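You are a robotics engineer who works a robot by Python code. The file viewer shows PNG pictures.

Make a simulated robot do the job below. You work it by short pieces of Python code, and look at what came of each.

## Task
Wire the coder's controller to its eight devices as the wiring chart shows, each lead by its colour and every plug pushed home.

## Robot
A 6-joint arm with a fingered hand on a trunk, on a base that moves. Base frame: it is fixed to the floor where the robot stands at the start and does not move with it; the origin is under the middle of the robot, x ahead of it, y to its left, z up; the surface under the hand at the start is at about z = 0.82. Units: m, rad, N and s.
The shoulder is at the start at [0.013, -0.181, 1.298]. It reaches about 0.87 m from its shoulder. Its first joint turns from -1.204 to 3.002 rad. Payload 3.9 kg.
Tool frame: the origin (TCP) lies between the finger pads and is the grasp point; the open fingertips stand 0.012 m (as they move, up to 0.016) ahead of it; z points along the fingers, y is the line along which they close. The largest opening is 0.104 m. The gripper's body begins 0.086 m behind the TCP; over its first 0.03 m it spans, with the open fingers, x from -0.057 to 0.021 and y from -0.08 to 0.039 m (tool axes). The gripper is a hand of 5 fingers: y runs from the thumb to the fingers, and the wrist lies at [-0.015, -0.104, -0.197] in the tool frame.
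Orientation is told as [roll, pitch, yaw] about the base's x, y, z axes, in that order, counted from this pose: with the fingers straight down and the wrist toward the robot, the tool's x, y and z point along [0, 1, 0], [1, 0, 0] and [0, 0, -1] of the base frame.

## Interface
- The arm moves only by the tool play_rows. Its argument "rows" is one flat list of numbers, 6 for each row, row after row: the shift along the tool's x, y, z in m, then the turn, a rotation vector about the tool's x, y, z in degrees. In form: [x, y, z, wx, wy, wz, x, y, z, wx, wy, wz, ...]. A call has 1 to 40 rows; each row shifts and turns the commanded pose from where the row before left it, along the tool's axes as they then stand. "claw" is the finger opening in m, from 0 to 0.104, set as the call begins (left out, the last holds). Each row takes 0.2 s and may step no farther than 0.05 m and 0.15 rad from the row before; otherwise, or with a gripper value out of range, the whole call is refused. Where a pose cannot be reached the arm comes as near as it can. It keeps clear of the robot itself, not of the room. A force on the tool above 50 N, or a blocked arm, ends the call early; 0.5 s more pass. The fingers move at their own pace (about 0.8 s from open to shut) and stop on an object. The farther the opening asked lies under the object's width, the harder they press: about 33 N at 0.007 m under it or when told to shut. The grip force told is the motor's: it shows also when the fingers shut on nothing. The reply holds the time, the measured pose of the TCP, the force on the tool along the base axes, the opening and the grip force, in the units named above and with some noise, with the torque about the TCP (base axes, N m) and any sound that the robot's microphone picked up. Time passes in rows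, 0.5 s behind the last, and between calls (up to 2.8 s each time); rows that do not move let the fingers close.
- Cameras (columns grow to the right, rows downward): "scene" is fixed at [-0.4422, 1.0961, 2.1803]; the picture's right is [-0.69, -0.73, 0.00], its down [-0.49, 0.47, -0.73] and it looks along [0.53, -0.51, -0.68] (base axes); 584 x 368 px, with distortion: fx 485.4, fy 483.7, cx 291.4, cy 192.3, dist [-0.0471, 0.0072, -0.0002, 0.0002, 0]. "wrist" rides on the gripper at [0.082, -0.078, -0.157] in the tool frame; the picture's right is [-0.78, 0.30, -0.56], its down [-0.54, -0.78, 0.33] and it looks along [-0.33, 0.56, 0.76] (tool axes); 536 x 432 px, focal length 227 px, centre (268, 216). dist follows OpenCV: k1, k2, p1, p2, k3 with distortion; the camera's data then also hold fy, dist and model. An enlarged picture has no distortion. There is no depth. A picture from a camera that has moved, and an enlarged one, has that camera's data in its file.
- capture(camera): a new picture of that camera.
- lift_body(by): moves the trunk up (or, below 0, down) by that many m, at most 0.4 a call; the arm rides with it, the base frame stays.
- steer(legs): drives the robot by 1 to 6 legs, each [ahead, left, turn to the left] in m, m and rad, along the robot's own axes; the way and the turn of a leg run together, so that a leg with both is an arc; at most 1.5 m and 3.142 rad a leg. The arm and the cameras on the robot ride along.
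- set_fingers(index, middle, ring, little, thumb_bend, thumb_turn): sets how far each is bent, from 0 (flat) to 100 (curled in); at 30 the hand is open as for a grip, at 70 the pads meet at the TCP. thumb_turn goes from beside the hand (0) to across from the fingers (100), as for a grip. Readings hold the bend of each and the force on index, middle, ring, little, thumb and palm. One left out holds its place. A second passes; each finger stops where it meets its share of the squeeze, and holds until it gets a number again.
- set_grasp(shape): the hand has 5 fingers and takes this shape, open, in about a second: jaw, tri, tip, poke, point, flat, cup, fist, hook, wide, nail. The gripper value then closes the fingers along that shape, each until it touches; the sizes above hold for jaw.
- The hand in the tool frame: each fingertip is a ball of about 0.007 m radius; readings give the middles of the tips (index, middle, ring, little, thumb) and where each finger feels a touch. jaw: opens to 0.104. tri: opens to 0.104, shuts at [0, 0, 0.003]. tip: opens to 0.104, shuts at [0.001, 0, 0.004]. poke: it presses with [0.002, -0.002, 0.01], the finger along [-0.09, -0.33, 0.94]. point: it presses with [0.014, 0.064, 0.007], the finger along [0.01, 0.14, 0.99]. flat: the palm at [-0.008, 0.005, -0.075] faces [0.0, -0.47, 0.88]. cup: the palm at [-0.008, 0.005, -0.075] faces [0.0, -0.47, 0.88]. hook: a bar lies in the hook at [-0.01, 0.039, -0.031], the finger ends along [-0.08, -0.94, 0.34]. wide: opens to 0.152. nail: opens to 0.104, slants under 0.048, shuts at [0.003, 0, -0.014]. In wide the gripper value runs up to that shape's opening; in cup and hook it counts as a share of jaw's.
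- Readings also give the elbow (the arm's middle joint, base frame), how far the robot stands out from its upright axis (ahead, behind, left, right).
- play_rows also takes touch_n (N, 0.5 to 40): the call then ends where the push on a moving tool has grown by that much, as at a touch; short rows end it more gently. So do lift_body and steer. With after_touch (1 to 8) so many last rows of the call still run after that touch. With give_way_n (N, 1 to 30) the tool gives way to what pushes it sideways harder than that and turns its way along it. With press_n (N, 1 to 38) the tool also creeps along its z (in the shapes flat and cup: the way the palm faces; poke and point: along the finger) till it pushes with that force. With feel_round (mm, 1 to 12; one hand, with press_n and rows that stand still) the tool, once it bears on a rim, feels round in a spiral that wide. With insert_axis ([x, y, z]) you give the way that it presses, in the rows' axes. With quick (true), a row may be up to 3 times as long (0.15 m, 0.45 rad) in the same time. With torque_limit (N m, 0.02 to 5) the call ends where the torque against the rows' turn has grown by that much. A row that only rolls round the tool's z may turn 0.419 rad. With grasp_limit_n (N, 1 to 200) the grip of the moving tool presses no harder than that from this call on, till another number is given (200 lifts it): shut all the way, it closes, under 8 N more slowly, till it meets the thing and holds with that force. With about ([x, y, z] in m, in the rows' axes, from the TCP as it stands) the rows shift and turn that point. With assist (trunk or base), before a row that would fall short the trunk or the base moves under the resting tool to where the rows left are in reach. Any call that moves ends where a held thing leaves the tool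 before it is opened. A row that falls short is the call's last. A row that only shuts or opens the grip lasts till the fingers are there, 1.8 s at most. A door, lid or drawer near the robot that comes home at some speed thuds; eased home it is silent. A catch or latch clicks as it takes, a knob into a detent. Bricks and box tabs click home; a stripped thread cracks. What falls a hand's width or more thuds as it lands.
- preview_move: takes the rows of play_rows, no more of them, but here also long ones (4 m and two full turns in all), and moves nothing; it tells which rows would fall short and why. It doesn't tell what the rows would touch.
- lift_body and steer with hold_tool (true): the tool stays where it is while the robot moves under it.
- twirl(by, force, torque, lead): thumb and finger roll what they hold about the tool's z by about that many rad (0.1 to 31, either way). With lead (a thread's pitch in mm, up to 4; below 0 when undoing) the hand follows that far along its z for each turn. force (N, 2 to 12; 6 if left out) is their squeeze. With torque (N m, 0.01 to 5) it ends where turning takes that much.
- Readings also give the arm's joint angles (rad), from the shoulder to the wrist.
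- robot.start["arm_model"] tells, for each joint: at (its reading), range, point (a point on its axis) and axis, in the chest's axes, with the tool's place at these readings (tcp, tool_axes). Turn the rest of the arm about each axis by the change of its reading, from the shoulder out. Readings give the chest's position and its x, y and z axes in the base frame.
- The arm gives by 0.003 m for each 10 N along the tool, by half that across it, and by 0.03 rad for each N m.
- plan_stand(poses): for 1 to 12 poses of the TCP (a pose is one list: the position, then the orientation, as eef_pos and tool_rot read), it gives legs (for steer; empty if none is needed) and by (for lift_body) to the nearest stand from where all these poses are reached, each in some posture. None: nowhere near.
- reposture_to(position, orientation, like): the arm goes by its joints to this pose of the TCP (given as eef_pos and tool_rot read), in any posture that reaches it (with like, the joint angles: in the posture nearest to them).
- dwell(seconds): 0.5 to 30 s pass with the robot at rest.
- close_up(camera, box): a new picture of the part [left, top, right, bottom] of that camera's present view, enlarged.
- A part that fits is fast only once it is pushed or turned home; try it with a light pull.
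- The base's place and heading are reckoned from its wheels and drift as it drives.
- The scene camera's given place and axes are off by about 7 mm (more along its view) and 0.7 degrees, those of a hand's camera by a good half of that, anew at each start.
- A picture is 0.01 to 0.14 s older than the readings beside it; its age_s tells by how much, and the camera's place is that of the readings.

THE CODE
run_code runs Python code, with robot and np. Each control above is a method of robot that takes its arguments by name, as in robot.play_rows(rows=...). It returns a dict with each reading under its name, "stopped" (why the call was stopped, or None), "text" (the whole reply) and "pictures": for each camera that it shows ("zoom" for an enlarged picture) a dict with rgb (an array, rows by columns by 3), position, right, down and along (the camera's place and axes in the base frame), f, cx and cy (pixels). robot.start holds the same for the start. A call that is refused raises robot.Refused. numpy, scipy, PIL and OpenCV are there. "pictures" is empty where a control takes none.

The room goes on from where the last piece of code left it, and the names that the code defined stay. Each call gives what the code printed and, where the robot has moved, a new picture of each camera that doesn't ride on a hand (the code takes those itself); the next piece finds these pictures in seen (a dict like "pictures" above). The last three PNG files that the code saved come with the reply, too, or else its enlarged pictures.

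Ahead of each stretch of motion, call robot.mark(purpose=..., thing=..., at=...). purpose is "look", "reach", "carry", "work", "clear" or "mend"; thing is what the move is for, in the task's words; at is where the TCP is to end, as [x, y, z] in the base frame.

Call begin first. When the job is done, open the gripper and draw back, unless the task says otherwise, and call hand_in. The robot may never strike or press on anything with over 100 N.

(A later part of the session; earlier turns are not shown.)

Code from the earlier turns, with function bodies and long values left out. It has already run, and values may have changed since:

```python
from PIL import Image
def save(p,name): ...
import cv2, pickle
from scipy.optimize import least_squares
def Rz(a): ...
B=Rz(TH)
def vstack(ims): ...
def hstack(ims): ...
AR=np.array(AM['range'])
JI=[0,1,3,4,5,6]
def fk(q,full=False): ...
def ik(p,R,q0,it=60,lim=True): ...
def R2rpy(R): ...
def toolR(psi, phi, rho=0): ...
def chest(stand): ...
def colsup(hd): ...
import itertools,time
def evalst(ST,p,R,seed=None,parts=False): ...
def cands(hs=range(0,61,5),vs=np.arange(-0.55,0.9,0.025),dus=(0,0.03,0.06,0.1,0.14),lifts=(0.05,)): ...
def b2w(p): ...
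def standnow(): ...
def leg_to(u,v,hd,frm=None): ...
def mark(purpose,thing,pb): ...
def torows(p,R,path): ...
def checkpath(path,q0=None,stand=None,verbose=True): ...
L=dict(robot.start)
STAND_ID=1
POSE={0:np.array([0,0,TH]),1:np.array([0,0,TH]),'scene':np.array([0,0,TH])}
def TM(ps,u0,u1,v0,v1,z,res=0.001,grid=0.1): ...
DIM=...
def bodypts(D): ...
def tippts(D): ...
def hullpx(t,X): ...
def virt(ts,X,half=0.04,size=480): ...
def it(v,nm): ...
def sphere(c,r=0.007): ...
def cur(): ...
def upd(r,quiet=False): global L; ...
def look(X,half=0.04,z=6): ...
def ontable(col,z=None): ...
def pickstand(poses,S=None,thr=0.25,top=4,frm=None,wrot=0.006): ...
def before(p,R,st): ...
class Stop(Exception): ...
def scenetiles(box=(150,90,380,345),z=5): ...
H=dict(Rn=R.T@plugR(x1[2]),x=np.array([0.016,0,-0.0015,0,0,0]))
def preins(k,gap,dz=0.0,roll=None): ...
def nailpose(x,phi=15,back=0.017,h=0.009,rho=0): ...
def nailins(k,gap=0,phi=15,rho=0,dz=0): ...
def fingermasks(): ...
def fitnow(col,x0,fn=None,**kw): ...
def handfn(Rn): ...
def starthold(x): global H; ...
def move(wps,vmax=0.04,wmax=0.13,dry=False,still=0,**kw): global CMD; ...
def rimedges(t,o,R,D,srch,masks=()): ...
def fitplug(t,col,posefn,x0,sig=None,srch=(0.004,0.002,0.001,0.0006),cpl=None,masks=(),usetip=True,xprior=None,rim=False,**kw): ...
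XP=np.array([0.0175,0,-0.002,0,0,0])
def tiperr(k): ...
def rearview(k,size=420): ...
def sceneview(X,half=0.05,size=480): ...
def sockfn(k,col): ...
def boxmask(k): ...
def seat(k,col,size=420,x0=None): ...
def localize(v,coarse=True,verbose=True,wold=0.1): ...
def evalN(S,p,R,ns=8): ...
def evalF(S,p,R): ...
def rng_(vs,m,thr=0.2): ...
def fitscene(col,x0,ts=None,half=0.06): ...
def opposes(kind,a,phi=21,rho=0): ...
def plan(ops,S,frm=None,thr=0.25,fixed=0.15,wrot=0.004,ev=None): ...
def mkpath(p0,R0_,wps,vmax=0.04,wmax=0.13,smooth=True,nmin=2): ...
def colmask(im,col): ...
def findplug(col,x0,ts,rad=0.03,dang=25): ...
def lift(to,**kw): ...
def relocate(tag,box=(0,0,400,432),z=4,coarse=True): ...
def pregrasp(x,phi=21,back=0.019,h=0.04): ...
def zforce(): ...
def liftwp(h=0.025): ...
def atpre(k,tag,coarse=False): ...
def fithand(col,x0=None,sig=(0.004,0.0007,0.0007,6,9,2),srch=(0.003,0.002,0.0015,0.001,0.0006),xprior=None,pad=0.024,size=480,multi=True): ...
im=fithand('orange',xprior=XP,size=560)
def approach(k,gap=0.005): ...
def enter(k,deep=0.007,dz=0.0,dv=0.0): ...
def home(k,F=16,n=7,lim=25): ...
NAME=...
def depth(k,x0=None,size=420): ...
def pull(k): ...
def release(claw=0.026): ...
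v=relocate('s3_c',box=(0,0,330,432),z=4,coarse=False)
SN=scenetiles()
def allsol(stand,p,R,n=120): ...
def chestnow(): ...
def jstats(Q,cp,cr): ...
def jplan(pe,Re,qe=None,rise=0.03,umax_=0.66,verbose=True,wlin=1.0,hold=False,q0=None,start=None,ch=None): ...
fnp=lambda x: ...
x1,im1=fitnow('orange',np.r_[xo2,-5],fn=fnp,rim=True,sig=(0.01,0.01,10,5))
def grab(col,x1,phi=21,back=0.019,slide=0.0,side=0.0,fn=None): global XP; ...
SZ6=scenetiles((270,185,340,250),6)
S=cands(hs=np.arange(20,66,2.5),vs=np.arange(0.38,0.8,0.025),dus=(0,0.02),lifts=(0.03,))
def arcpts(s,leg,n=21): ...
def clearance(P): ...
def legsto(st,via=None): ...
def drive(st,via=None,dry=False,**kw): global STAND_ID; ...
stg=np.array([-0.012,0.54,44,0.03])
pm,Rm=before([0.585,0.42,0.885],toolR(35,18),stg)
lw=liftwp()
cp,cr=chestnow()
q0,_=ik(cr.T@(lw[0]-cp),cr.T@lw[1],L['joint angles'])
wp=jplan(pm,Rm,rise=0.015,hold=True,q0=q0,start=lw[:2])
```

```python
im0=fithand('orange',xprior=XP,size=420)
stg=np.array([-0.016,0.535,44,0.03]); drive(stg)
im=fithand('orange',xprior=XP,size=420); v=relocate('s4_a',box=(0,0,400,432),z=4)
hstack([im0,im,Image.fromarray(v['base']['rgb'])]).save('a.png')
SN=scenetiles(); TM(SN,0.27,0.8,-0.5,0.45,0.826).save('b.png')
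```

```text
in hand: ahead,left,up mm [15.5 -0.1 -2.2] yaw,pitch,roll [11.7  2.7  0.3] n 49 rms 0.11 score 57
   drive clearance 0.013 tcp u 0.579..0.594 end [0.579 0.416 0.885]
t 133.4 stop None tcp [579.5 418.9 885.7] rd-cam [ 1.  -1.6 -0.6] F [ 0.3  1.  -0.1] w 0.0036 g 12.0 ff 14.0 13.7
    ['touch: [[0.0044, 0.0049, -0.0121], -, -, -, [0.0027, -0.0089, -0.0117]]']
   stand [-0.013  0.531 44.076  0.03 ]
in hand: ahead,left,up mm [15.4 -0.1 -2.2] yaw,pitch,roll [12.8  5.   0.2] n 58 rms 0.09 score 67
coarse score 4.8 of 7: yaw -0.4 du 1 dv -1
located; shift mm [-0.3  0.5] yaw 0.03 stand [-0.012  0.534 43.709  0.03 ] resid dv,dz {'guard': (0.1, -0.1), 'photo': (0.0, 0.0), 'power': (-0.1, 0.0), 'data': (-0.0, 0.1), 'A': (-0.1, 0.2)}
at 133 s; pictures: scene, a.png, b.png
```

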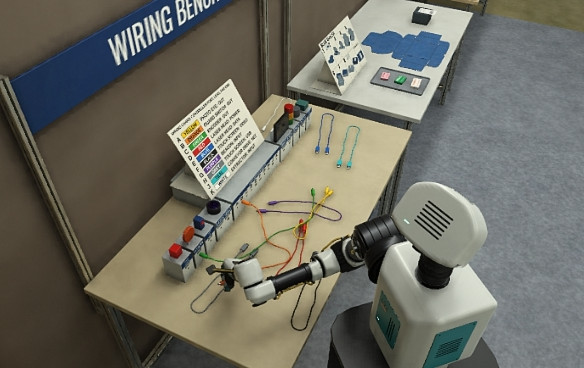

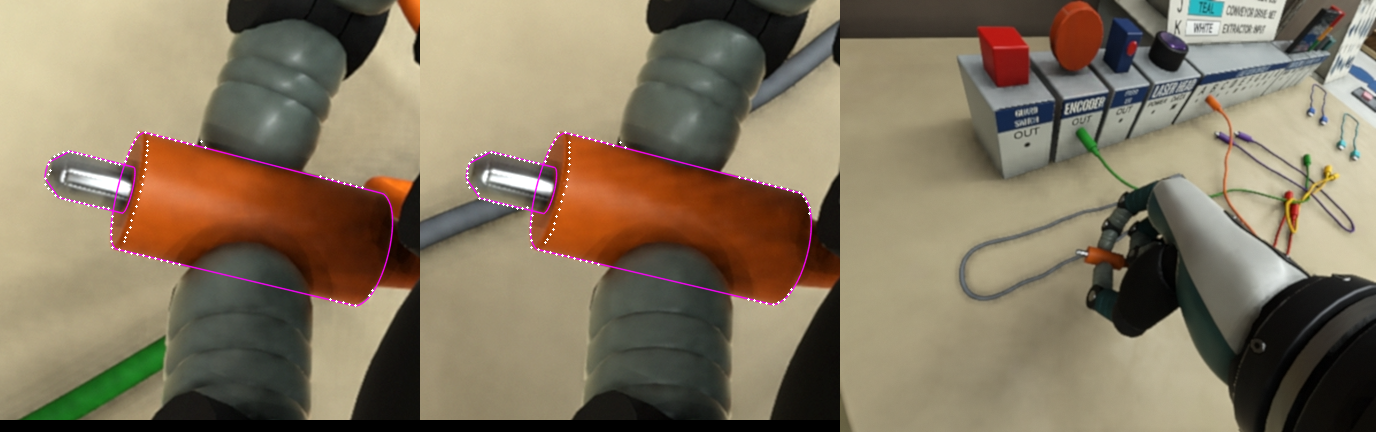

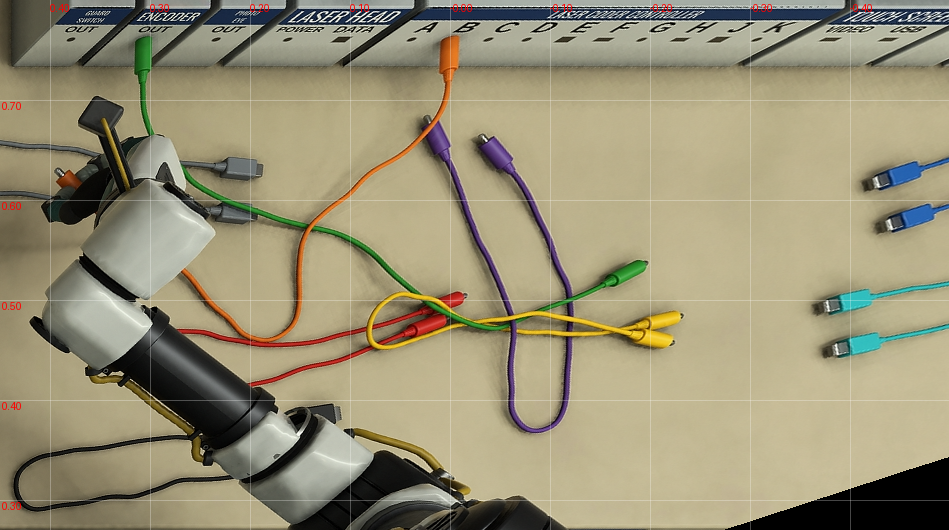

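```python
def approach(k,gap=0.005,via=False):
    pi_,Ri=preins(k,gap); mark('work','%s lead plug into %s'%(H['col'],NAME[k]),preins(k,-DIM[H['col']]['Lt'])[0])
    p,R=cur(); pe=preins(k,-DIM[H['col']]['Lt']-0.008); wp=([(pi_+[-0.05,0,0.006],Ri,0.025)] if via else [])+[(pi_+[-0.02,0,0],Ri,0.02),(pi_,Ri,0.008)]
    path=mkpath(p,R,wp+[pe]); mg,we,ez,q=checkpath(path,verbose=False); pv=robot.preview_move(rows=torows(p,R,path))
    if 'every row is in reach' not in pv['text']: print(pv['text']); raise Stop('reach')
    print('   end q',q[JI].round(2))
    move(wp)
    im=fithand(H['col'],xprior=XP,size=400); tiperr(k); return im
XP[3]=6
im1=approach('guard',via=True); im1.save('a.png')
```

```text
would fall short: row 13 (row 13: the arm is stretched; short by 0.011 m and 0.0 rad; the last pose is in reach with the trunk moved by -0.1 m; with assist the robot looks for a place from which the rows are in reach)
fingertips at the last pose, as now bent (base frame): [[0.532, 0.63, 0.871], [0.506, 0.637, 0.912], [0.488, 0.637, 0.915], [0.475, 0.634, 0.917], [0.524, 0.651, 0.872]]
Traceback (most recent call last):
  File "code86", line 10, in <module>
    im1=approach('guard',via=True); im1.save('a.png')
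  File "code86", line 5, in approach
    if 'every row is in reach' not in pv['text']: print(pv['text']); raise Stop('reach')
                                                                     ^^^^^^^^^^^^^^^^^^^
Stop: reach
at 133 s; pictures: scene
```

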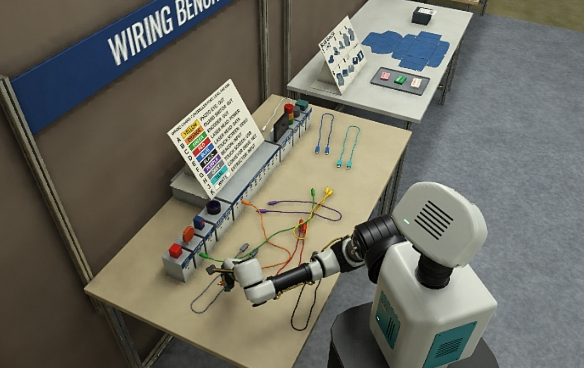

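```python
s=standnow(); q0=np.array(L['joint angles'])
for dl in (0,-0.04,-0.07):
    for roll in (0,10,20):
        st=s+[0,0,0,dl]; o=[]
        for g,dz in ((-0.0175,0),(0.05,0.006)):
            al,Q,W=evalst([st],*preins('guard',g,dz,roll=roll),np.array([0.4,0.5,0,1.0,-0.2,-1.4,2.3]),True); m=evalst([st],*preins('guard',g,dz,roll=roll),np.array([0.4,0.5,0,1.0,-0.2,-1.4,2.3]))[0][0]; o.append((round(m,2),int(al[0].argmin()),Q[0,3].round(2)))
        print(dl,roll,o,preins('guard',0,roll=roll)[1][:,1].round(2))
Image.new('RGB',(8,8)).save('a.png')
```

```text
0 0 [(np.float64(-1.0), 2, np.float64(0.2)), (np.float64(0.23), 4, np.float64(0.96))] [-0.21 -0.98  0.03]
0 10 [(np.float64(0.04), 2, np.float64(0.39)), (np.float64(0.22), 4, np.float64(1.12))] [-0.21 -0.97 -0.14]
0 20 [(np.float64(0.23), 7, np.float64(0.62)), (np.float64(0.25), 4, np.float64(1.24))] [-0.21 -0.93 -0.31]
-0.04 0 [(np.float64(0.08), 2, np.float64(0.43)), (np.float64(0.11), 4, np.float64(1.1))] [-0.21 -0.98  0.03]
-0.04 10 [(np.float64(0.31), 7, np.float64(0.67)), (np.float64(0.1), 4, np.float64(1.24))] [-0.21 -0.97 -0.14]
-0.04 20 [(np.float64(0.36), 4, np.float64(0.82)), (np.float64(0.14), 4, np.float64(1.36))] [-0.21 -0.93 -0.31]
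-0.07 0 [(np.float64(0.26), 2, np.float64(0.61)), (np.float64(0.03), 4, np.float64(1.18))] [-0.21 -0.98  0.03]
-0.07 10 [(np.float64(0.28), 4, np.float64(0.79)), (np.float64(0.02), 4, np.float64(1.32))] [-0.21 -0.97 -0.14]
-0.07 20 [(np.float64(0.27), 4, np.float64(0.93)), (np.float64(0.07), 4, np.float64(1.43))] [-0.21 -0.93 -0.31]
at 133 s; pictures: a.png
```

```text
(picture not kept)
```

```python
lift(-0.005,hold_tool=True); H['roll']=12
v=relocate('s4_b',box=(0,0,400,432),z=4,coarse=False); fithand('orange',xprior=XP)
im1=approach('guard'); im1.save('a.png')
```

```text
t 134.8 stop None tcp [580.5 417.  886. ] rd-cam [ 0.5 -2.3 -1.3] F [-0.7 -0.4  0.2] w 0.0036 g 12.1 ff 13.9 13.7
    ['touch: [[0.0062, 0.0037, -0.0118], -, -, -, [0.0041, -0.0091, -0.012]]']
located; shift mm [-0.1 -0.1] yaw 0.09 stand [-0.012  0.533 43.803 -0.005] resid dv,dz {'guard': (-0.0, 0.0), 'photo': (-0.0, 0.0), 'power': (-0.1, -0.1), 'data': (0.0, -0.1), 'A': (0.1, -0.1)}
in hand: ahead,left,up mm [16.   0.  -2.2] yaw,pitch,roll [10.7  6.  -0.4] n 58 rms 0.09 score 68
   end q [ 0.69  0.53  0.73 -0.06 -1.62  2.21]
t 138.1 stop None tcp [701.9 406.6 858.2] rd-cam [ 2.7 -0.7 -0.9] F [ 1.1 -0.3  0.4] w 0.0034 g 12.6 ff 13.7 13.6
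    ['touch: [[0.006, 0.0038, -0.012], -, -, -, [0.003, -0.0096, -0.0126]]']
    miss mm [-0.7 -0.7  0.3] deg [ 0.12  0.11 -0.04] margin 0.20
in hand: ahead,left,up mm [16.   0.2 -2. ] yaw,pitch,roll [11.9  6.1 -0.6] n 56 rms 0.09 score 61
tip - socket mm [-5.6 -0.1  0.6] yaw,pitch,roll [ 1.1  0.3 12.1]
at 138 s; pictures: scene, a.png
```

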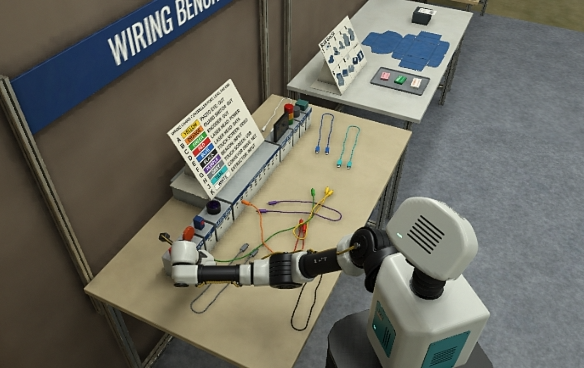

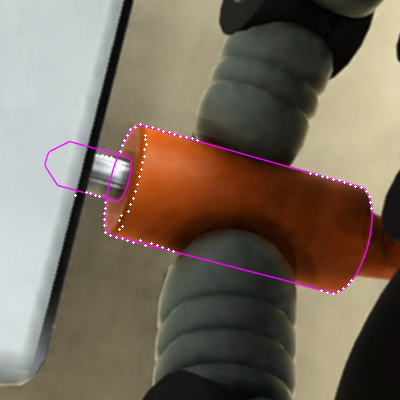

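```python
e=enter('guard',dz=0.0007); im2=rearview('guard',360)
if e[0]>0.002: ok,e=home('guard',22,7,lim=20); print(ok)
hstack([im2,rearview('guard',360)]).save('a.png')
```

```text
tip - socket mm [-5.6 -0.1  0.6] yaw,pitch,roll [ 1.1  0.3 12.1]
t 139.9 stop stopped in row 7: the force on the tool changed by as much as was asked; the commanded pose now lies on the row's line, as far along as the tool got tcp [707.2 408.9 858. ] rd-cam [ 1.7 -2.8  0.3] F [-2.6 -1.5 -0.3] w 0.0033 g 11.8 ff 14.0 13.4
    ['touch: [[0.005, 0.0043, -0.0127], -, -, -, [0.0023, -0.0093, -0.0118]]', "stopped in row 7: the force on the tool changed by as much as was asked; the commanded pose now lies on the row's line, as far along as the tool got"]
    miss mm [-7.3  2.2 -0.3] deg [-0.01 -0.05 -0.08] margin 0.29
tip - socket mm [-0.3  2.2  0.4] yaw,pitch,roll [ 1.   0.3 12.1]
at 140 s; pictures: scene, a.png
```

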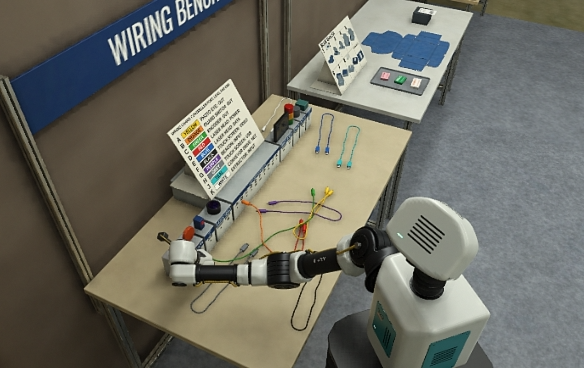

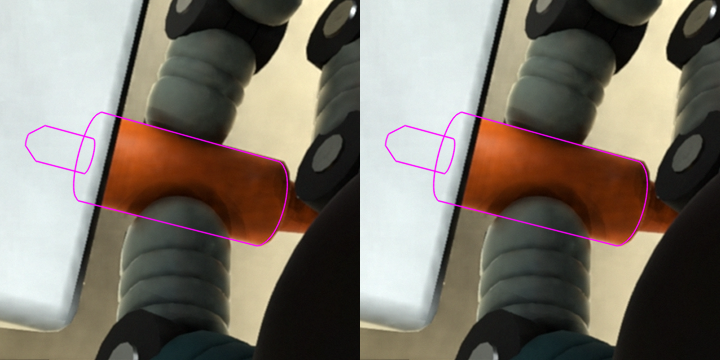

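```python
def reenter(k,deep=0.007,dz=0.0,dv=0.0):
    p,R=cur(); e=tiperr(k); p1=p-[0.001,e[1]-dv,e[2]-dz]
    move([(p1,R),(np.r_[p[0]-e[0]+deep,p1[1:]],R)],vmax=0.002,touch_n=5); return tiperr(k)
e=reenter('guard',dz=0.0005); im2=rearview('guard',360)
if e[0]>0.002: ok,e=home('guard',22,7,lim=20); print(ok)
hstack([im2,rearview('guard',360)]).save('a.png')
```

```text
tip - socket mm [-0.3  2.2  0.4] yaw,pitch,roll [ 1.   0.3 12.1]
t 141.6 stop stopped in row 6: the force on the tool changed by as much as was asked; the commanded pose now lies on the row's line, as far along as the tool got tcp [712.3 406.1 856.8] rd-cam [ 0.2 -3.9  0.8] F [-0.9 -1.1  0.3] w 0.0033 g 11.4 ff 14.6 13.8
    ['touch: [[0.0049, 0.0037, -0.0123], -, -, -, [0.0027, -0.0085, -0.0122]]', "stopped in row 6: the force on the tool changed by as much as was asked; the commanded pose now lies on the row's line, as far along as the tool got"]
    miss mm [-2.2 -0.7 -1.3] deg [-0.05  0.01  0.07] margin 0.31
tip - socket mm [ 4.8 -0.6 -0.8] yaw,pitch,roll [ 1.1  0.3 12. ]
t 143.3 stop None tcp [721.1 405.8 858.5] rd-cam [ 0.3 -2.2 -1.1] F [-16.4   0.9   1.3] w 0.0034 g 19.9 ff 22.2 24.5
    ['mean force: [-9.98, -3.63, 1.55]', 'touch: [[0.0027, 0.0042, -0.0119], -, -, -, [0.0008, -0.0096, -0.0113]]', 'heard: snap']
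tip - socket mm [13.7 -1.   0.8] yaw,pitch,roll [ 1.   0.1 12.1]
True
at 143 s; pictures: scene, a.png
```

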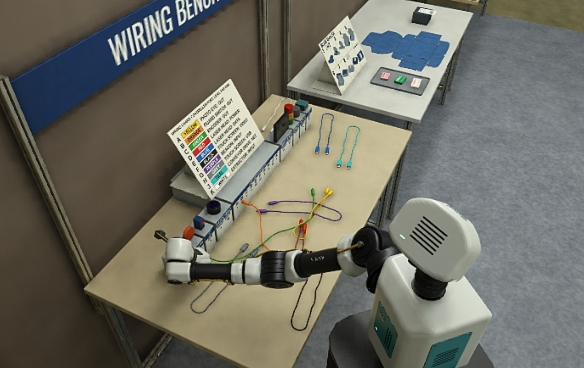

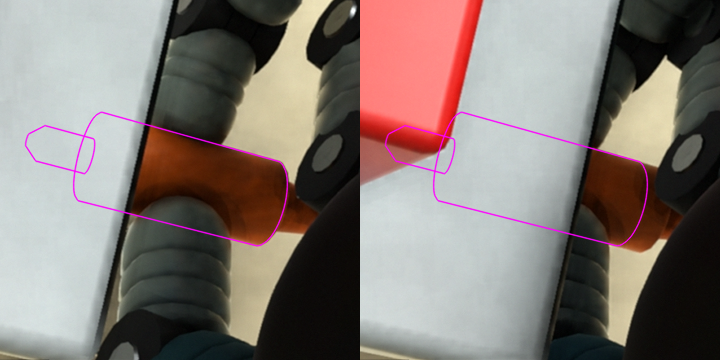

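```python
print(pull('guard'))
p,R=cur(); mark('clear','orange lead plug',p+[-0.09,-0.01,0.07]); release()
move([(p+[-0.008,0,0.03],R,0.015),(p+[-0.085,-0.015,0.075],toolR(5,25,5))],vmax=0.035)
v=relocate('s4_c',box=(0,0,330,432),z=4,coarse=False)
hstack([seat('guard','orange',360),seat('enc','green',360)]).save('a.png')
SN=scenetiles(); TM(SN,0.27,0.8,-0.5,0.45,0.826).save('b.png')
for hd in (45,60,75):
    ub=0.275-0.03-colsup(hd); S=np.array([(ub,v_,hd,0.05) for v_ in np.arange(-0.1,0.6,0.07)])
    for nm,t in (('ins',nailins('C',-0.008,14)),('pre',nailins('C',0.07,14,dz=0.012))):
        m,Q,W=evalF(S,*t); al,Q,W=evalst(S,*t,Q,True); print(hd,nm,[(round(S[i,1],2),round(m[i],2),int(al[i].argmin())) for i in range(len(S)) if m[i]>-0.5].__repr__().replace('np.float64',''))
```

```text
t 144.5 stop None tcp [717.4 407.1 857.3] rd-cam [ 2.  -2.3  0.3] F [ 3.8  0.  -0.6] w 0.0033 g 20.8 ff 22.7 23.3
    ['mean force: [-1.18, -0.18, 0.43]', 'touch: [[0.0031, 0.0045, -0.012], -, -, -, [0.003, -0.0095, -0.0117]]']
tip - socket mm [ 9.9  0.5 -0.3] yaw,pitch,roll [ 1.2  0.4 12.1]
(np.float64(3.8076395621040895), array([ 0.01 ,  0.001, -0.   ]))
t 146.3 stop None tcp [716.3 406.9 857.6] rd-cam [ 1.7 -2.4  0.6] F [ 0.3 -0.4 -0.9] w 0.0288 g 0.2 ff 0.1 0.0
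    ['mean force: [0.96, -0.04, 0.24]']
t 148.9 stop None tcp [630.  391.4 932. ] rd-cam [ 3.5 -3.1  1.1] F [-0.2  0.7 -0.2] w 0.0271 g 0.0 ff 0.0 0.0
    miss mm [-2.4 -0.7 -0.3] deg [-0.18 -0.17 -0.28] margin 0.13
located; shift mm [-0.1 -0. ] yaw -0.03 stand [-0.012  0.533 43.775 -0.005] resid dv,dz {}
guard depth mm, yaw, pitch [ 8.  -2.   2.4] 100 0.14
enc depth mm, yaw, pitch [7.7 2.5 4.5] 100 0.15
45 ins [((-0.03), (0.13), 3), ((0.32), (0.11), 3), ((0.39), (0.24), 3), ((0.46), (0.13), 2)]
45 pre [((-0.1), (0.16), 4), ((-0.03), (0.07), 3), ((0.25), (0.19), 3), ((0.32), (0.39), 3), ((0.39), (0.28), 7), ((0.46), (0.2), 7), ((0.53), (0.26), 7)]
60 ins [((0.11), (0.14), 3), ((0.18), (0.36), 3), ((0.25), (0.37), 7), ((0.32), (0.28), 7), ((0.39), (0.27), 7), ((0.46), (0.15), 2)]
60 pre [((0.04), (0.07), 3), ((0.11), (0.33), 3), ((0.18), (0.28), 7)]
75 ins [((-0.1), (0.01), 3), ((-0.03), (0.28), 3), ((0.04), (0.42), 7), ((0.11), (0.19), 7)]
75 pre [((-0.1), (0.07), 4), ((-0.03), (0.25), 4), ((0.04), (0.23), 7)]
at 149 s; pictures: scene, a.png, b.png
```

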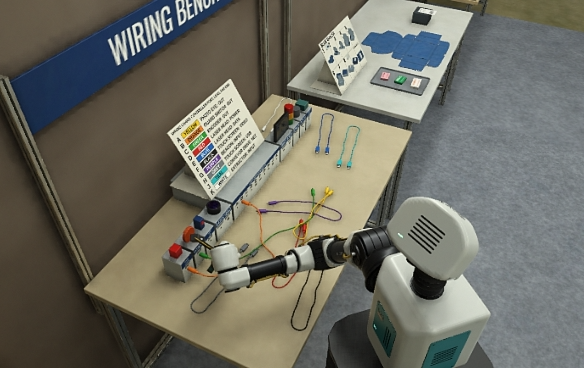

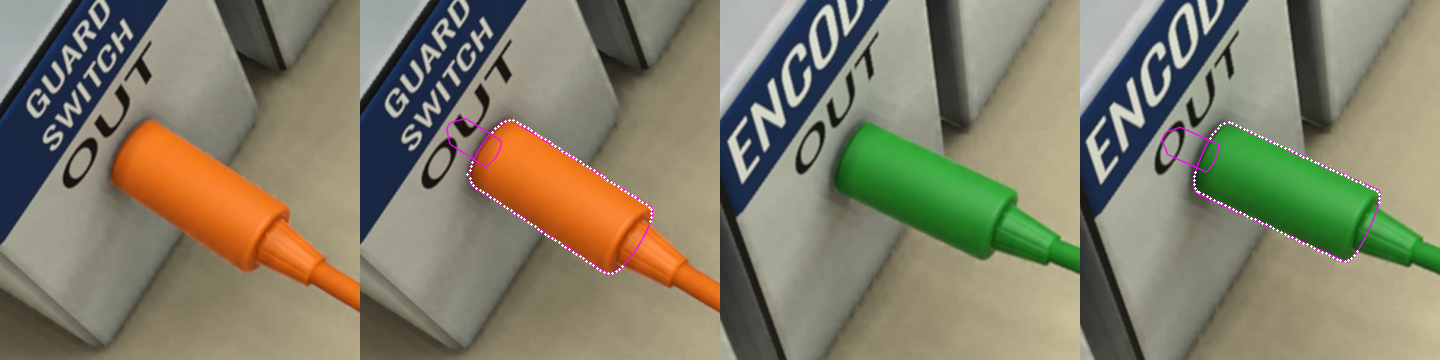

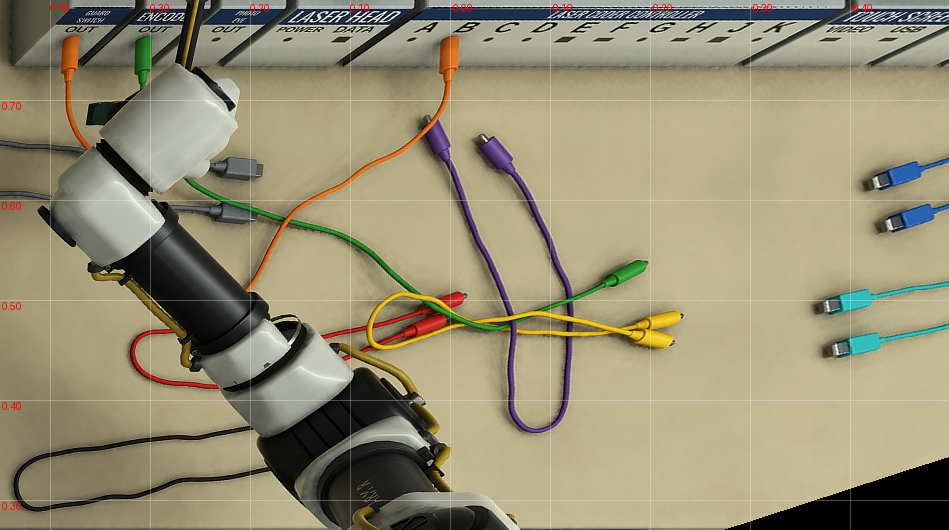

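```python
def colsup(hd):
    h=np.radians(hd); return np.where(np.cos(h)>0,0.09,0.135)*np.abs(np.cos(h))+0.085*np.abs(np.sin(h))+0.085
def evalNn(S,p,R):
    S=np.array(S,float); best=None
    for sd in ([-0.3,0.9,0,1.5,1.55,-1.5,-1.7],[-0.3,0.9,0,1.5,1.2,-1.3,-2.7],[0.1,0.7,0,1.3,2.2,-1.5,-2.3]):
        m,Q,W=evalst(S,p,R,np.array(sd)); m[(Q[:,5]>0)|(Q[:,6]>0)]=-1
        if best is None: best=[m,Q,W]
        else:
            k=m>best[0]; best[0][k]=m[k];best[1][k]=Q[k];best[2][k]=W[k]
    return best
xy2,i1=fitscene('yellow',[0.459,-0.219,-104]); xy1,i2=fitscene('yellow',[0.483,-0.228,-78]); xg2,i3=fitscene('green',[0.533,-0.193,-66]); xpb,i4=fitscene('purple',[0.675,0.021,20]); xpa,i5=fitscene('purple',[0.655,-0.036,38])
hstack([i1,i2,i3,i4,i5]).save('a.png')
S=cands(hs=range(35,121,10),vs=np.arange(-0.5,0.6,0.04),dus=(0,0.04,0.08),lifts=(0.05,))
ops=[opposes('pick',xy2)+opposes('pick',[0.42,-0.21,-116])[:1],opposes('ins','A',rho=-15),opposes('pick',xpb),opposes('pick',[0.36,-0.28,-60]),opposes('pick',xg2),opposes('ins','C',rho=15),opposes('pick',xpa),opposes('ins','G')]
t0=time.time()
for ev in (evalF,evalNn):
    print(ev.__name__); sts=plan(ops,S,ev=ev,frm=[-0.012,0.533,43.8,0.05]); print(time.time()-t0)
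```

```text
yellow [ 457.5 -213.9] -109.0 61 0.39
yellow [ 482.6 -221.9] -76.4 76 0.23
green [ 533.3 -187.3] -63.5 97 0.16
purple [677.   20.4] 20.0 80 0.44
purple [658.6 -34.7] 38.8 96 0.21
evalF
  stand [ 0.041  0.14  45.     0.05 ] margin 0.33
  stand [ 0.032  0.1   85.     0.05 ] margin 0.33
  stand [ 0.032 -0.06  85.     0.05 ] margin 0.29
  stand [ 0.072 -0.22  85.     0.05 ] margin 0.29
  stand [ 0.072 -0.22  85.     0.05 ] margin 0.31
  stand [ 0.072 -0.22  85.     0.05 ] margin 0.30
  stand [ 0.029 -0.22  95.     0.05 ] margin 0.26
  stand [ 0.032 -0.22  85.     0.05 ] margin 0.34
41.37362360954285
evalNn
  stand [ 0.044 -0.02  55.     0.05 ] margin 0.25
  stand [ 0.044 -0.02  55.     0.05 ] margin -1.00
  stand [ 0.044 -0.02  55.     0.05 ] margin -1.00
  stand [ 0.044 -0.02  55.     0.05 ] margin 0.15
  stand [-0.03  0.02 65.    0.05] margin 0.23
  stand [-0.03  0.02 65.    0.05] margin -1.00
  stand [-0.03  0.02 65.    0.05] margin -1.00
  stand [-0.03  0.02 65.    0.05] margin -1.00
74.35468983650208
at 149 s; pictures: a.png
```

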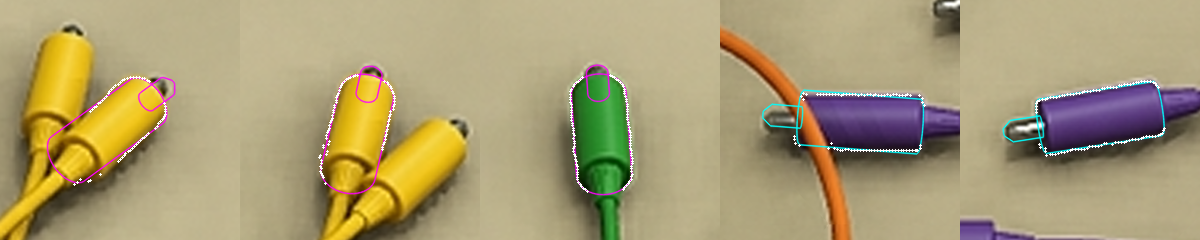

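```python
stY=np.array([0.041,0.14,45,0.05])
pe,Re=np.array([0.45,-0.2,0.98]),toolR(-105,18)
for m,q,e in allsol(stY,pe,Re): print('%.2f'%m,q[JI].round(2),e.round(2))
for m,q,e in allsol(stY,*nailpose(xy2,18)): print('grasp %.2f'%m,q[JI].round(2),e.round(2))
for m,q,e in allsol(stY,*nailpose([0.42,-0.2,-120],18)): print('grasp2 %.2f'%m,q[JI].round(2),e.round(2))
print('now',np.array(L['joint angles'])[JI])
HP=np.array([[0,0,0],[0.082,-0.078,-0.157],[0,0.05,-0.03],[0,-0.05,-0.02],[-0.05,0.03,-0.05]])
def sweep(q0,q1,stand):
    cp,cr=chest(stand); t=np.linspace(0,1,21); P,RR,sv,W,dc,det=jstats(q0+(q1-q0)*t[:,None],cp,cr); X=P[:,None]+np.einsum('nij,kj->nki',RR,HP)
    d=(P[-1]-P[0]); d/=np.linalg.norm(d); off=np.linalg.norm(np.cross(P-P[0],d),axis=1)
    print('max u %.2f min z %.2f off line %.2f'%(X[...,0].max(),X[...,2].min(),off.max())); print(P[::4].round(2).tolist())
qF=[s_ for s_ in allsol(stY,pe,Re) if s_[1][5]>0][0][1]
for ps,u_ in ((5,0.52),(30,0.5),(50,0.48)):
    so=[s_ for s_ in allsol(stY,np.array([u_,-0.05,1.0]),toolR(ps,25)) if s_[1][5]<0]
    if so: print(ps,so[0][0].round(2),so[0][1][JI].round(2)); sweep(so[0][1],qF,stY)
Image.new('RGB',(8,8)).save('a.png')
```

```text
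grasp 0.38 [-0.41  1.05  0.91 -1.71  1.63  0.5 ] [ 0.35 -0.21  1.18]
grasp 0.37 [-0.5   1.07  1.38  1.51 -1.61 -2.22] [ 0.34 -0.22  1.19]
grasp2 0.41 [-0.59  1.07  1.03 -1.47  1.51  0.67] [ 0.34 -0.23  1.2 ]
grasp2 0.33 [-0.68  1.17  1.48  1.74 -1.4  -2.06] [ 0.35 -0.24  1.23]
now [ 0.007  0.719  1.813  0.026 -1.887  2.398]
Traceback (most recent call last):
  File "code93", line 12, in <module>
    qF=[s_ for s_ in allsol(stY,pe,Re) if s_[1][5]>0][0][1]
       ~~~~~~~~~~~~~~~~~~~~~~~~~~~~~~~~~~~~~~~~~~~~~~^^^
IndexError: list index out of range
at 149 s; pictures: none, as the robot has not moved
```

```python
def raised(q,stand,P,wq=(1,1,1,1,1,1)):
    cp,cr=chest(stand); q=np.array(q,float)
    def res(x):
        Q=q.copy(); Q[JI]=x; Pp,RR,sv,W,dc,det=jstats(Q[None],cp,cr)
        return np.r_[(Pp[0]-P)*np.array([30,10,40]),(x-q[JI])*np.array(wq),20*np.maximum(0,0.2-np.minimum(Q-AR[:,0],AR[:,1]-Q)[JI]),100*max(0,0.045-sv[0])]
    Q=q.copy(); Q[JI]=least_squares(res,q[JI]).x; Pp,RR,sv,W,dc,det=jstats(Q[None],cp,cr); print('raised',Q[JI].round(2),Pp[0].round(3),'z axis',RR[0][:,2].round(2),'sv %.3f'%sv[0]); return Q,Pp[0],RR[0]
qg=[s_ for s_ in allsol(stY,*nailpose(xy2,18)) if s_[1][5]>0][0][1]
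qF,pF,RF=raised(qg,stY,[0.46,-0.22,0.97])
qN,pN,RN=raised(np.array([-0.3,0.9,0,1.7,-0.3,-1.5,2.0]),stY,[0.52,-0.15,1.0])
sweep(qN,qF,stY)
Image.new('RGB',(8,8)).save('a.png')
```

```text
raised [-0.64  1.32  1.29 -1.98  1.82  1.44] [ 0.467 -0.278  0.952] z axis [-0.03 -0.95 -0.32] sv 0.039
raised [-0.86  0.75  2.08 -0.78 -1.81  1.92] [ 0.524 -0.141  0.998] z axis [ 0.45 -0.55 -0.7 ] sv 0.058
max u 0.62 min z 0.81 off line 0.23
[[0.52, -0.14, 1.0], [0.6, -0.01, 0.97], [0.58, 0.08, 0.9], [0.51, 0.03, 0.82], [0.47, -0.13, 0.82], [0.47, -0.28, 0.95]]
at 149 s; pictures: a.png
```

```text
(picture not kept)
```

```python
def flipplan(qa,qb,stand,qs0,qe0,umax_=0.66,zmin=0.95):
    cp,cr=chest(stand); t=np.linspace(0,1,15)
    def ends(x):
        a=np.zeros(7);b=np.zeros(7);a[JI]=x[:6];b[JI]=x[6:]; return a,b
    sa=np.sign(jstats(qa[None],cp,cr)[5][0]); sb=np.sign(jstats(qb[None],cp,cr)[5][0])
    def res(x):
        a,b=ends(x); Q=a+(b-a)*t[:,None]; P,RR,sv,W,dc,det=jstats(Q,cp,cr); X=P[:,None]+np.einsum('nij,kj->nki',RR,HP)
        lin=P[0]+(P[-1]-P[0])*t[:,None]; off=np.linalg.norm(P-lin,axis=1)
        return np.r_[(a-qa)[JI],(b-qb)[JI],0.5*(b-a)[JI],50*np.maximum(0,X[...,0].max(1)-umax_),50*np.maximum(0,zmin-X[...,2].min(1)),50*np.maximum(0,off-0.16),50*np.maximum(0,min(P[0,2],P[-1,2])-0.025-P[:,2]),
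            150*max(0,0.04-sv[0]*np.sign(det[0])*sa),150*max(0,0.04-sv[-1]*np.sign(det[-1])*sb),10*np.maximum(0,0.2-np.minimum(Q-AR[:,0],AR[:,1]-Q)[[0,-1]][:,JI]).ravel(),30*np.maximum(0,0.12-dc),30*np.maximum(0,0.95-W[:,2,2])]
    so=least_squares(res,np.r_[qs0[JI],qe0[JI]]); a,b=ends(so.x); print('cost %.2f'%so.cost,a[JI].round(2),b[JI].round(2)); sweep(a,b,stand)
    P,RR,sv,W,dc,det=jstats(np.array([a,b]),cp,cr); print('sv',sv.round(3),'signs',np.sign(det),sa,sb,'z axes',RR[:,:,2].round(2).tolist()); return (a,P[0],RR[0]),(b,P[1],RR[1])
qa=np.array(L['joint angles'])
for s0,e0 in ((qN,qF),(np.array([0,1.0,0,1.9,-0.3,-1.0,1.8]),np.array([0,1.1,0,1.5,-1.5,1.0,0.8]))):
    A_,B_=flipplan(qa,qg,stY,s0,e0)
Image.new('RGB',(8,8)).save('a.png')
```

```text
cost 2.06 [-0.44  0.51  2.11 -0.28 -1.11  2.05] [-0.19  1.03  1.47 -1.29  1.11  0.79]
max u 0.66 min z 0.95 off line 0.11
[[0.58, 0.13, 0.95], [0.63, 0.18, 1.0], [0.63, 0.22, 1.03], [0.61, 0.24, 1.02], [0.59, 0.22, 0.99], [0.57, 0.16, 0.95]]
sv [0.075 0.064] signs [-1.  1.] -1.0 1.0 z axes [[0.32, 0.54, -0.78], [0.37, 0.42, -0.83]]
cost 2.06 [-0.27  0.65  2.3  -0.33 -1.1   2.05] [-0.17  1.1   1.43 -1.36  1.1   0.79]
max u 0.66 min z 0.95 off line 0.08
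[[0.62, 0.2, 1.13], [0.64, 0.23, 1.15], [0.63, 0.26, 1.14], [0.62, 0.26, 1.09], [0.62, 0.22, 1.01], [0.61, 0.13, 0.95]]
sv [0.04  0.058] signs [-1.  1.] -1.0 1.0 z axes [[0.46, 0.7, -0.54], [0.46, 0.32, -0.83]]
at 149 s; pictures: a.png
```

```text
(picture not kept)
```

```python
A_,B_=flipplan(qa,qg,stY,A_[0],B_[0],umax_=0.64,zmin=1.0)
mark('reach','yellow lead plug',nailpose(xy2,18)[0])
cp,cr=chestnow(); pA,RA=fk(A_[0]); pA=cr@pA+cp; RA=cr@RA; print(pA)
wp=jplan(pA,RA,qe=A_[0],rise=0.0); move(wp,dry=True)
drive(stY,dry=True)
Image.new('RGB',(8,8)).save('a.png')
```

```text
cost 2.18 [-0.33  0.62  2.31 -0.34 -1.02  2.05] [-0.1   1.1   1.52 -1.33  1.11  0.79]
max u 0.64 min z 1.00 off line 0.08
[[0.6, 0.2, 1.11], [0.61, 0.24, 1.15], [0.61, 0.28, 1.15], [0.6, 0.28, 1.11], [0.6, 0.25, 1.05], [0.6, 0.17, 1.0]]
sv [0.04  0.056] signs [-1.  1.] -1.0 1.0 z axes [[0.41, 0.74, -0.54], [0.46, 0.44, -0.77]]
[0.546 0.584 1.06 ]
jplan qe [-0.33  0.62  2.31 -0.34 -1.02  2.04] min sv 0.040 flips 0 elbow 1.02 col 0.20 max tilt 58
[[0.63, 0.391, 0.932], [0.616, 0.423, 0.953], [0.601, 0.456, 0.975], [0.588, 0.488, 0.996], [0.574, 0.52, 1.017], [0.56, 0.552, 1.039], [0.546, 0.584, 1.06]]
path n 11 margin 0.15 err 0.0000 elbow z 1.025 maxdq 0.12 qend [-0.33  0.62  2.31 -0.34 -1.02  2.04]
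every row is in reach
   drive clearance 0.025 tcp u 0.630..0.686 end [0.686 0.012 0.932]
at 149 s; pictures: scene, a.png
```

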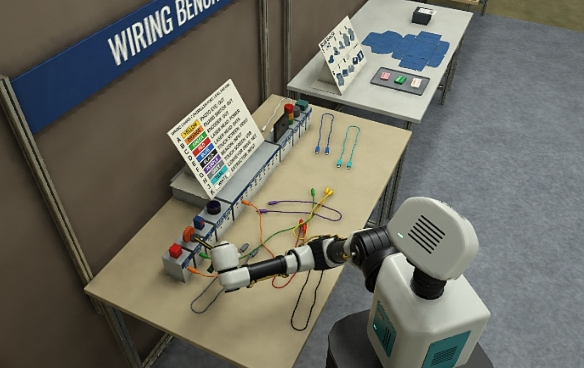

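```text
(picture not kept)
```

```python
move(wp,wmax=0.14); lift(0.05)
def repost(q):
    cp,cr=chestnow(); p,R=fk(q); p=cr@p+cp; R=cr@R; print('   reposture to',p.round(3))
    r=upd(robot.reposture_to(position=[float(x) for x in b2w(p)],orientation=[float(x) for x in R2rpy(B@R)],like=[float(x) for x in q])); print('   q',np.array(r['joint angles'])[JI])
    if r['stopped']: raise Stop(r['stopped'])
repost(B_[0])
drive(stY)
v=relocate('s5_a',box=(0,0,400,432),z=4); save(v['base'],'a.png')
SN=scenetiles(); TM(SN,0.27,0.8,-0.5,0.45,0.826).save('b.png')
```

```text
t 152.2 stop None tcp [ 547.4  583.1 1056.7] rd-cam [ 0.2 -1.7  1.3] F [-0.3 -0.1  0.7] w 0.0271 g 0.1 ff 0.0 0.0
    miss mm [ 1.6 -1.3 -3.4] deg [0.08 0.25 0.11] margin 0.15
t 153.4 stop None tcp [ 547.   583.  1112.3] rd-cam [-0.  -1.3 -0.1] F [ 0.4  0.2 -0.5] w 0.0271 g 0.1 ff 0.1 0.1
   reposture to [0.552 0.556 1.005]
t 157.7 stop None tcp [ 553.3  557.8 1006.9] rd-cam [-1.2 -1.7 -0.8] F [ 0.1  0.7 -0.8] w 0.0271 g 0.0 ff 0.1 0.0
   q [-0.12   1.124  1.55  -1.318  1.086  0.798]
   drive clearance 0.025 tcp u 0.553..0.606 end [0.606 0.177 1.007]
t 161.5 stop None tcp [ 599.7  186.9 1006.8] rd-cam [-1.2 -3.3 -0.8] F [-0.3  0.5  0.4] w 0.0271 g 0.1 ff 0.1 0.0
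   stand [ 0.035  0.15  45.208  0.05 ]
coarse score 1.0 of 1: yaw -0.6 du 2 dv 1
located; shift mm [ 1.4 -1.9] yaw 0.62 stand [ 0.039  0.149 45.231  0.05 ] resid dv,dz {'photo': (-0.2, -0.0), 'power': (0.0, -0.1), 'data': (0.1, 0.0)}
at 162 s; pictures: scene, a.png, b.png
```

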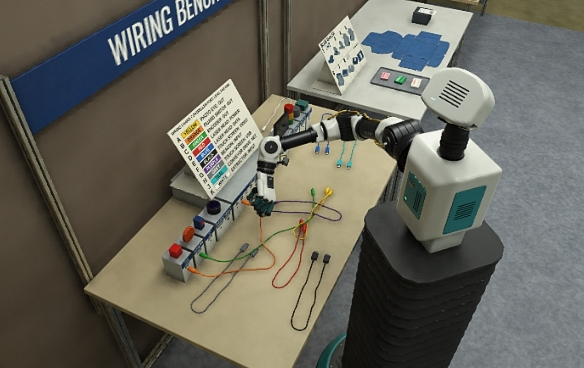

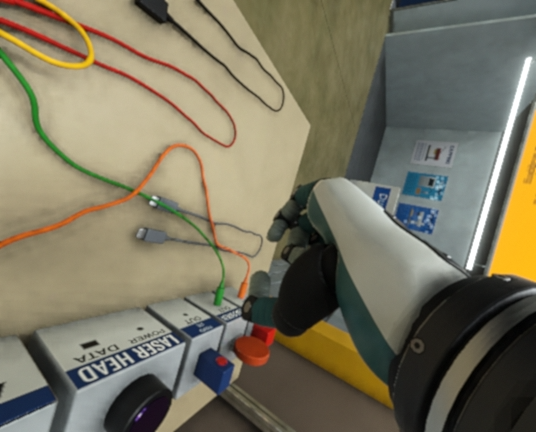

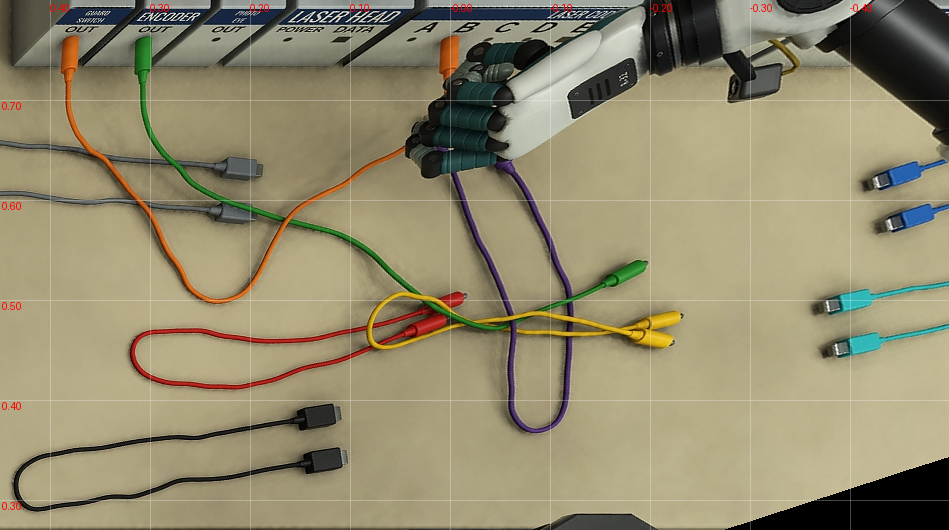

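```python
pp_,Rp_=pregrasp(xy2,18,back=0.012,h=0.045)
wp=jplan(pp_,Rp_,rise=0.0); move(wp,wmax=0.14,claw=0.024)
ts=[look(np.array([0.47,-0.21,0.827]),z=4)]
im=TM(ts,0.41,0.52,-0.26,-0.15,0.827,res=0.0002,grid=0.01); im.save('a.png')
y2,i1=fitnow('yellow',xy2); y1,i2=fitnow('yellow',xy1); hstack([im,vstack([i1.resize((275,275)),i2.resize((275,275))])]).save('a.png')
```

```text
jplan qe [-0.6   1.19  1.05 -1.5   1.58  0.56] min sv 0.035 flips 0 elbow 1.20 col 0.32 max tilt 41
[[0.603, 0.186, 1.007], [0.58, 0.123, 0.98], [0.558, 0.061, 0.957], [0.535, -0.003, 0.93], [0.511, -0.066, 0.904], [0.49, -0.129, 0.879], [0.465, -0.193, 0.854]]
t 164.7 stop None tcp [ 468.  -195.   853.1] rd-cam [-2.  -4.3  1.3] F [ 0.4 -0.3  0.7] w 0.0237 g 0.1 ff 0.0 0.0
    miss mm [ 2.7 -2.  -1.1] deg [ 0.02 -0.1   0.04] margin 0.42
fit [ 458.3 -210.1] [-110.6] n 23 rms 0.32
Traceback (most recent call last):
  File "code98", line 5, in <module>
    y2,i1=fitnow('yellow',xy2); y1,i2=fitnow('yellow',xy1); hstack([im,vstack([i1.resize((275,275)),i2.resize((275,275))])]).save('a.png')
          ~~~~~~^^^^^^^^^^^^^^
  File "code48", line 14, in fitnow
    if info['n']<25: raise Stop('fit')
                     ^^^^^^^^^^^^^^^^^
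Stop: fit
at 165 s; pictures: scene, a.png
```

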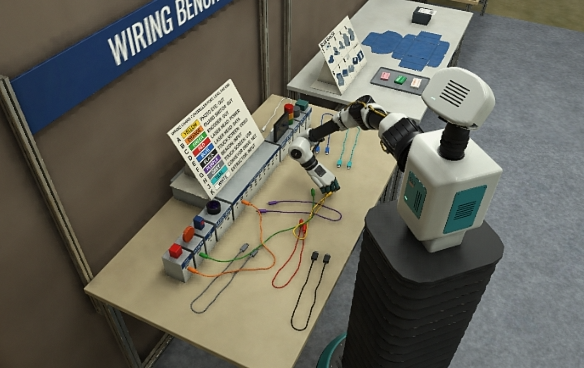

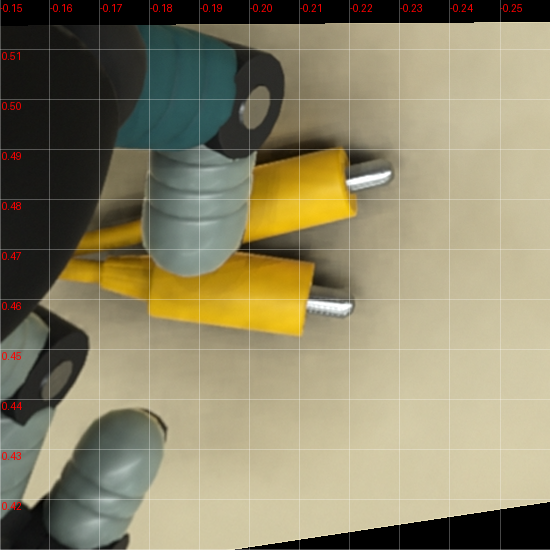

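```python
y2,i1=fitnow('yellow',np.array([0.4603,-0.2118,-97]),srch=(0.0015,0.001,0.001)); y1,i2=fitnow('yellow',np.array([0.4835,-0.220,-76]),srch=(0.0015,0.001,0.001))
TH_=np.array([0.0023,-0.018,-0.014])
def thumbat(u,v,h,psi,phi=13):
    R=toolR(psi,phi); return np.array([u,v,0.82+h])-R@TH_,R
move([thumbat(0.4692,-0.2272,0.03,-138),thumbat(0.4692,-0.2272,0.019,-138)+(0.006,)],vmax=0.015)
p,R=cur(); t=virt([look(np.array([0.47,-0.215,0.83]),z=5)],np.array([0.47,-0.215,0.83]),0.035,700); im=t['rgb'].copy()
cv2.polylines(im,[np.int32(hullpx(t,sphere(p+R@TH_,0.008)))],True,(255,0,0),1); cv2.polylines(im,[np.int32(hullpx(t,sphere(p+R@TH_-[0,0,0.0105],0.008)))],True,(0,0,255),1)
for y in (y2,y1):
    o,Rp=ontable('yellow')(y)
    for f_ in (bodypts,tippts): cv2.polylines(im,[np.int32(hullpx(t,f_(DIM['yellow'])@Rp.T+o))],True,(255,0,255),1)
hstack([Image.fromarray(im),vstack([i1.resize((350,350)),i2.resize((350,350))])]).save('a.png'); print(p+R@TH_)
```

```text
fit [ 460.3 -211.2] [-97.7] n 75 rms 0.12
fit [ 483.9 -219.6] [-76.5] n 55 rms 0.06
t 167.1 stop None tcp [ 456.2 -215.6  826.2] rd-cam [-2.4 -0.7  0. ] F [-0.7  0.1 -0.4] w 0.0237 g 0.1 ff 0.1 0.1
    miss mm [-0.3 -1.1  1.3] deg [-0.14  0.08 -0.06] margin 0.43
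[ 0.469 -0.228  0.84 ]
at 167 s; pictures: scene, a.png
```

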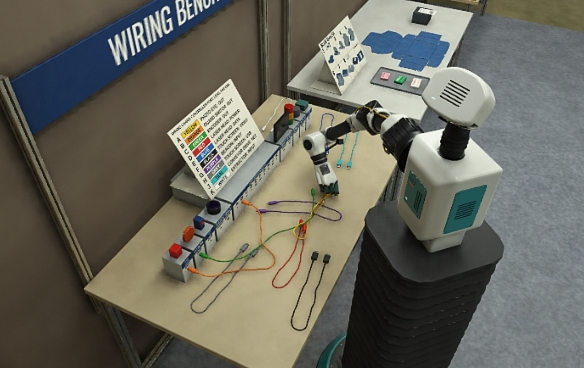

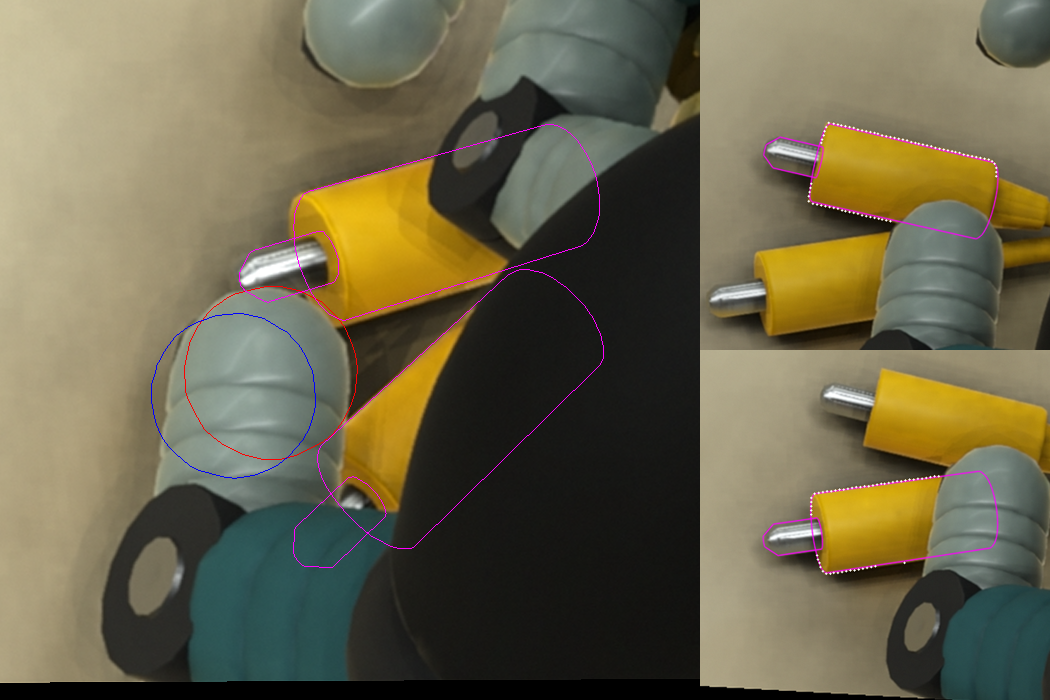

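```python
mark('work','yellow lead plug, to part it from its twin',thumbat(0.43,-0.201,0.009,-138)[0])
move([thumbat(0.469,-0.2272,0.009,-138)+(0.005,),thumbat(0.466,-0.2235,0.009,-138)+(0.004,),thumbat(0.455,-0.217,0.009,-138),thumbat(0.443,-0.209,0.009,-138),thumbat(0.432,-0.201,0.009,-138)],vmax=0.007)
ts=[look(np.array([0.45,-0.2,0.827]),z=3)]
TM(ts,0.38,0.52,-0.26,-0.12,0.827,res=0.00025,grid=0.01).save('a.png')
SN=scenetiles((300,170,350,230),6); TM(SN,0.36,0.58,-0.28,-0.03,0.826,res=0.0004,grid=0.02).save('b.png')
```

```text
t 169.7 stop None tcp [ 418.2 -186.6  816.4] rd-cam [-1.8 -3.3 -0.6] F [-0.2 -0.3  0.9] w 0.0237 g 0.1 ff 0.0 0.2
    miss mm [-1.1  1.6  1.6] deg [-0.08  0.06 -0.04] margin 0.34
at 170 s; pictures: scene, a.png, b.png
```

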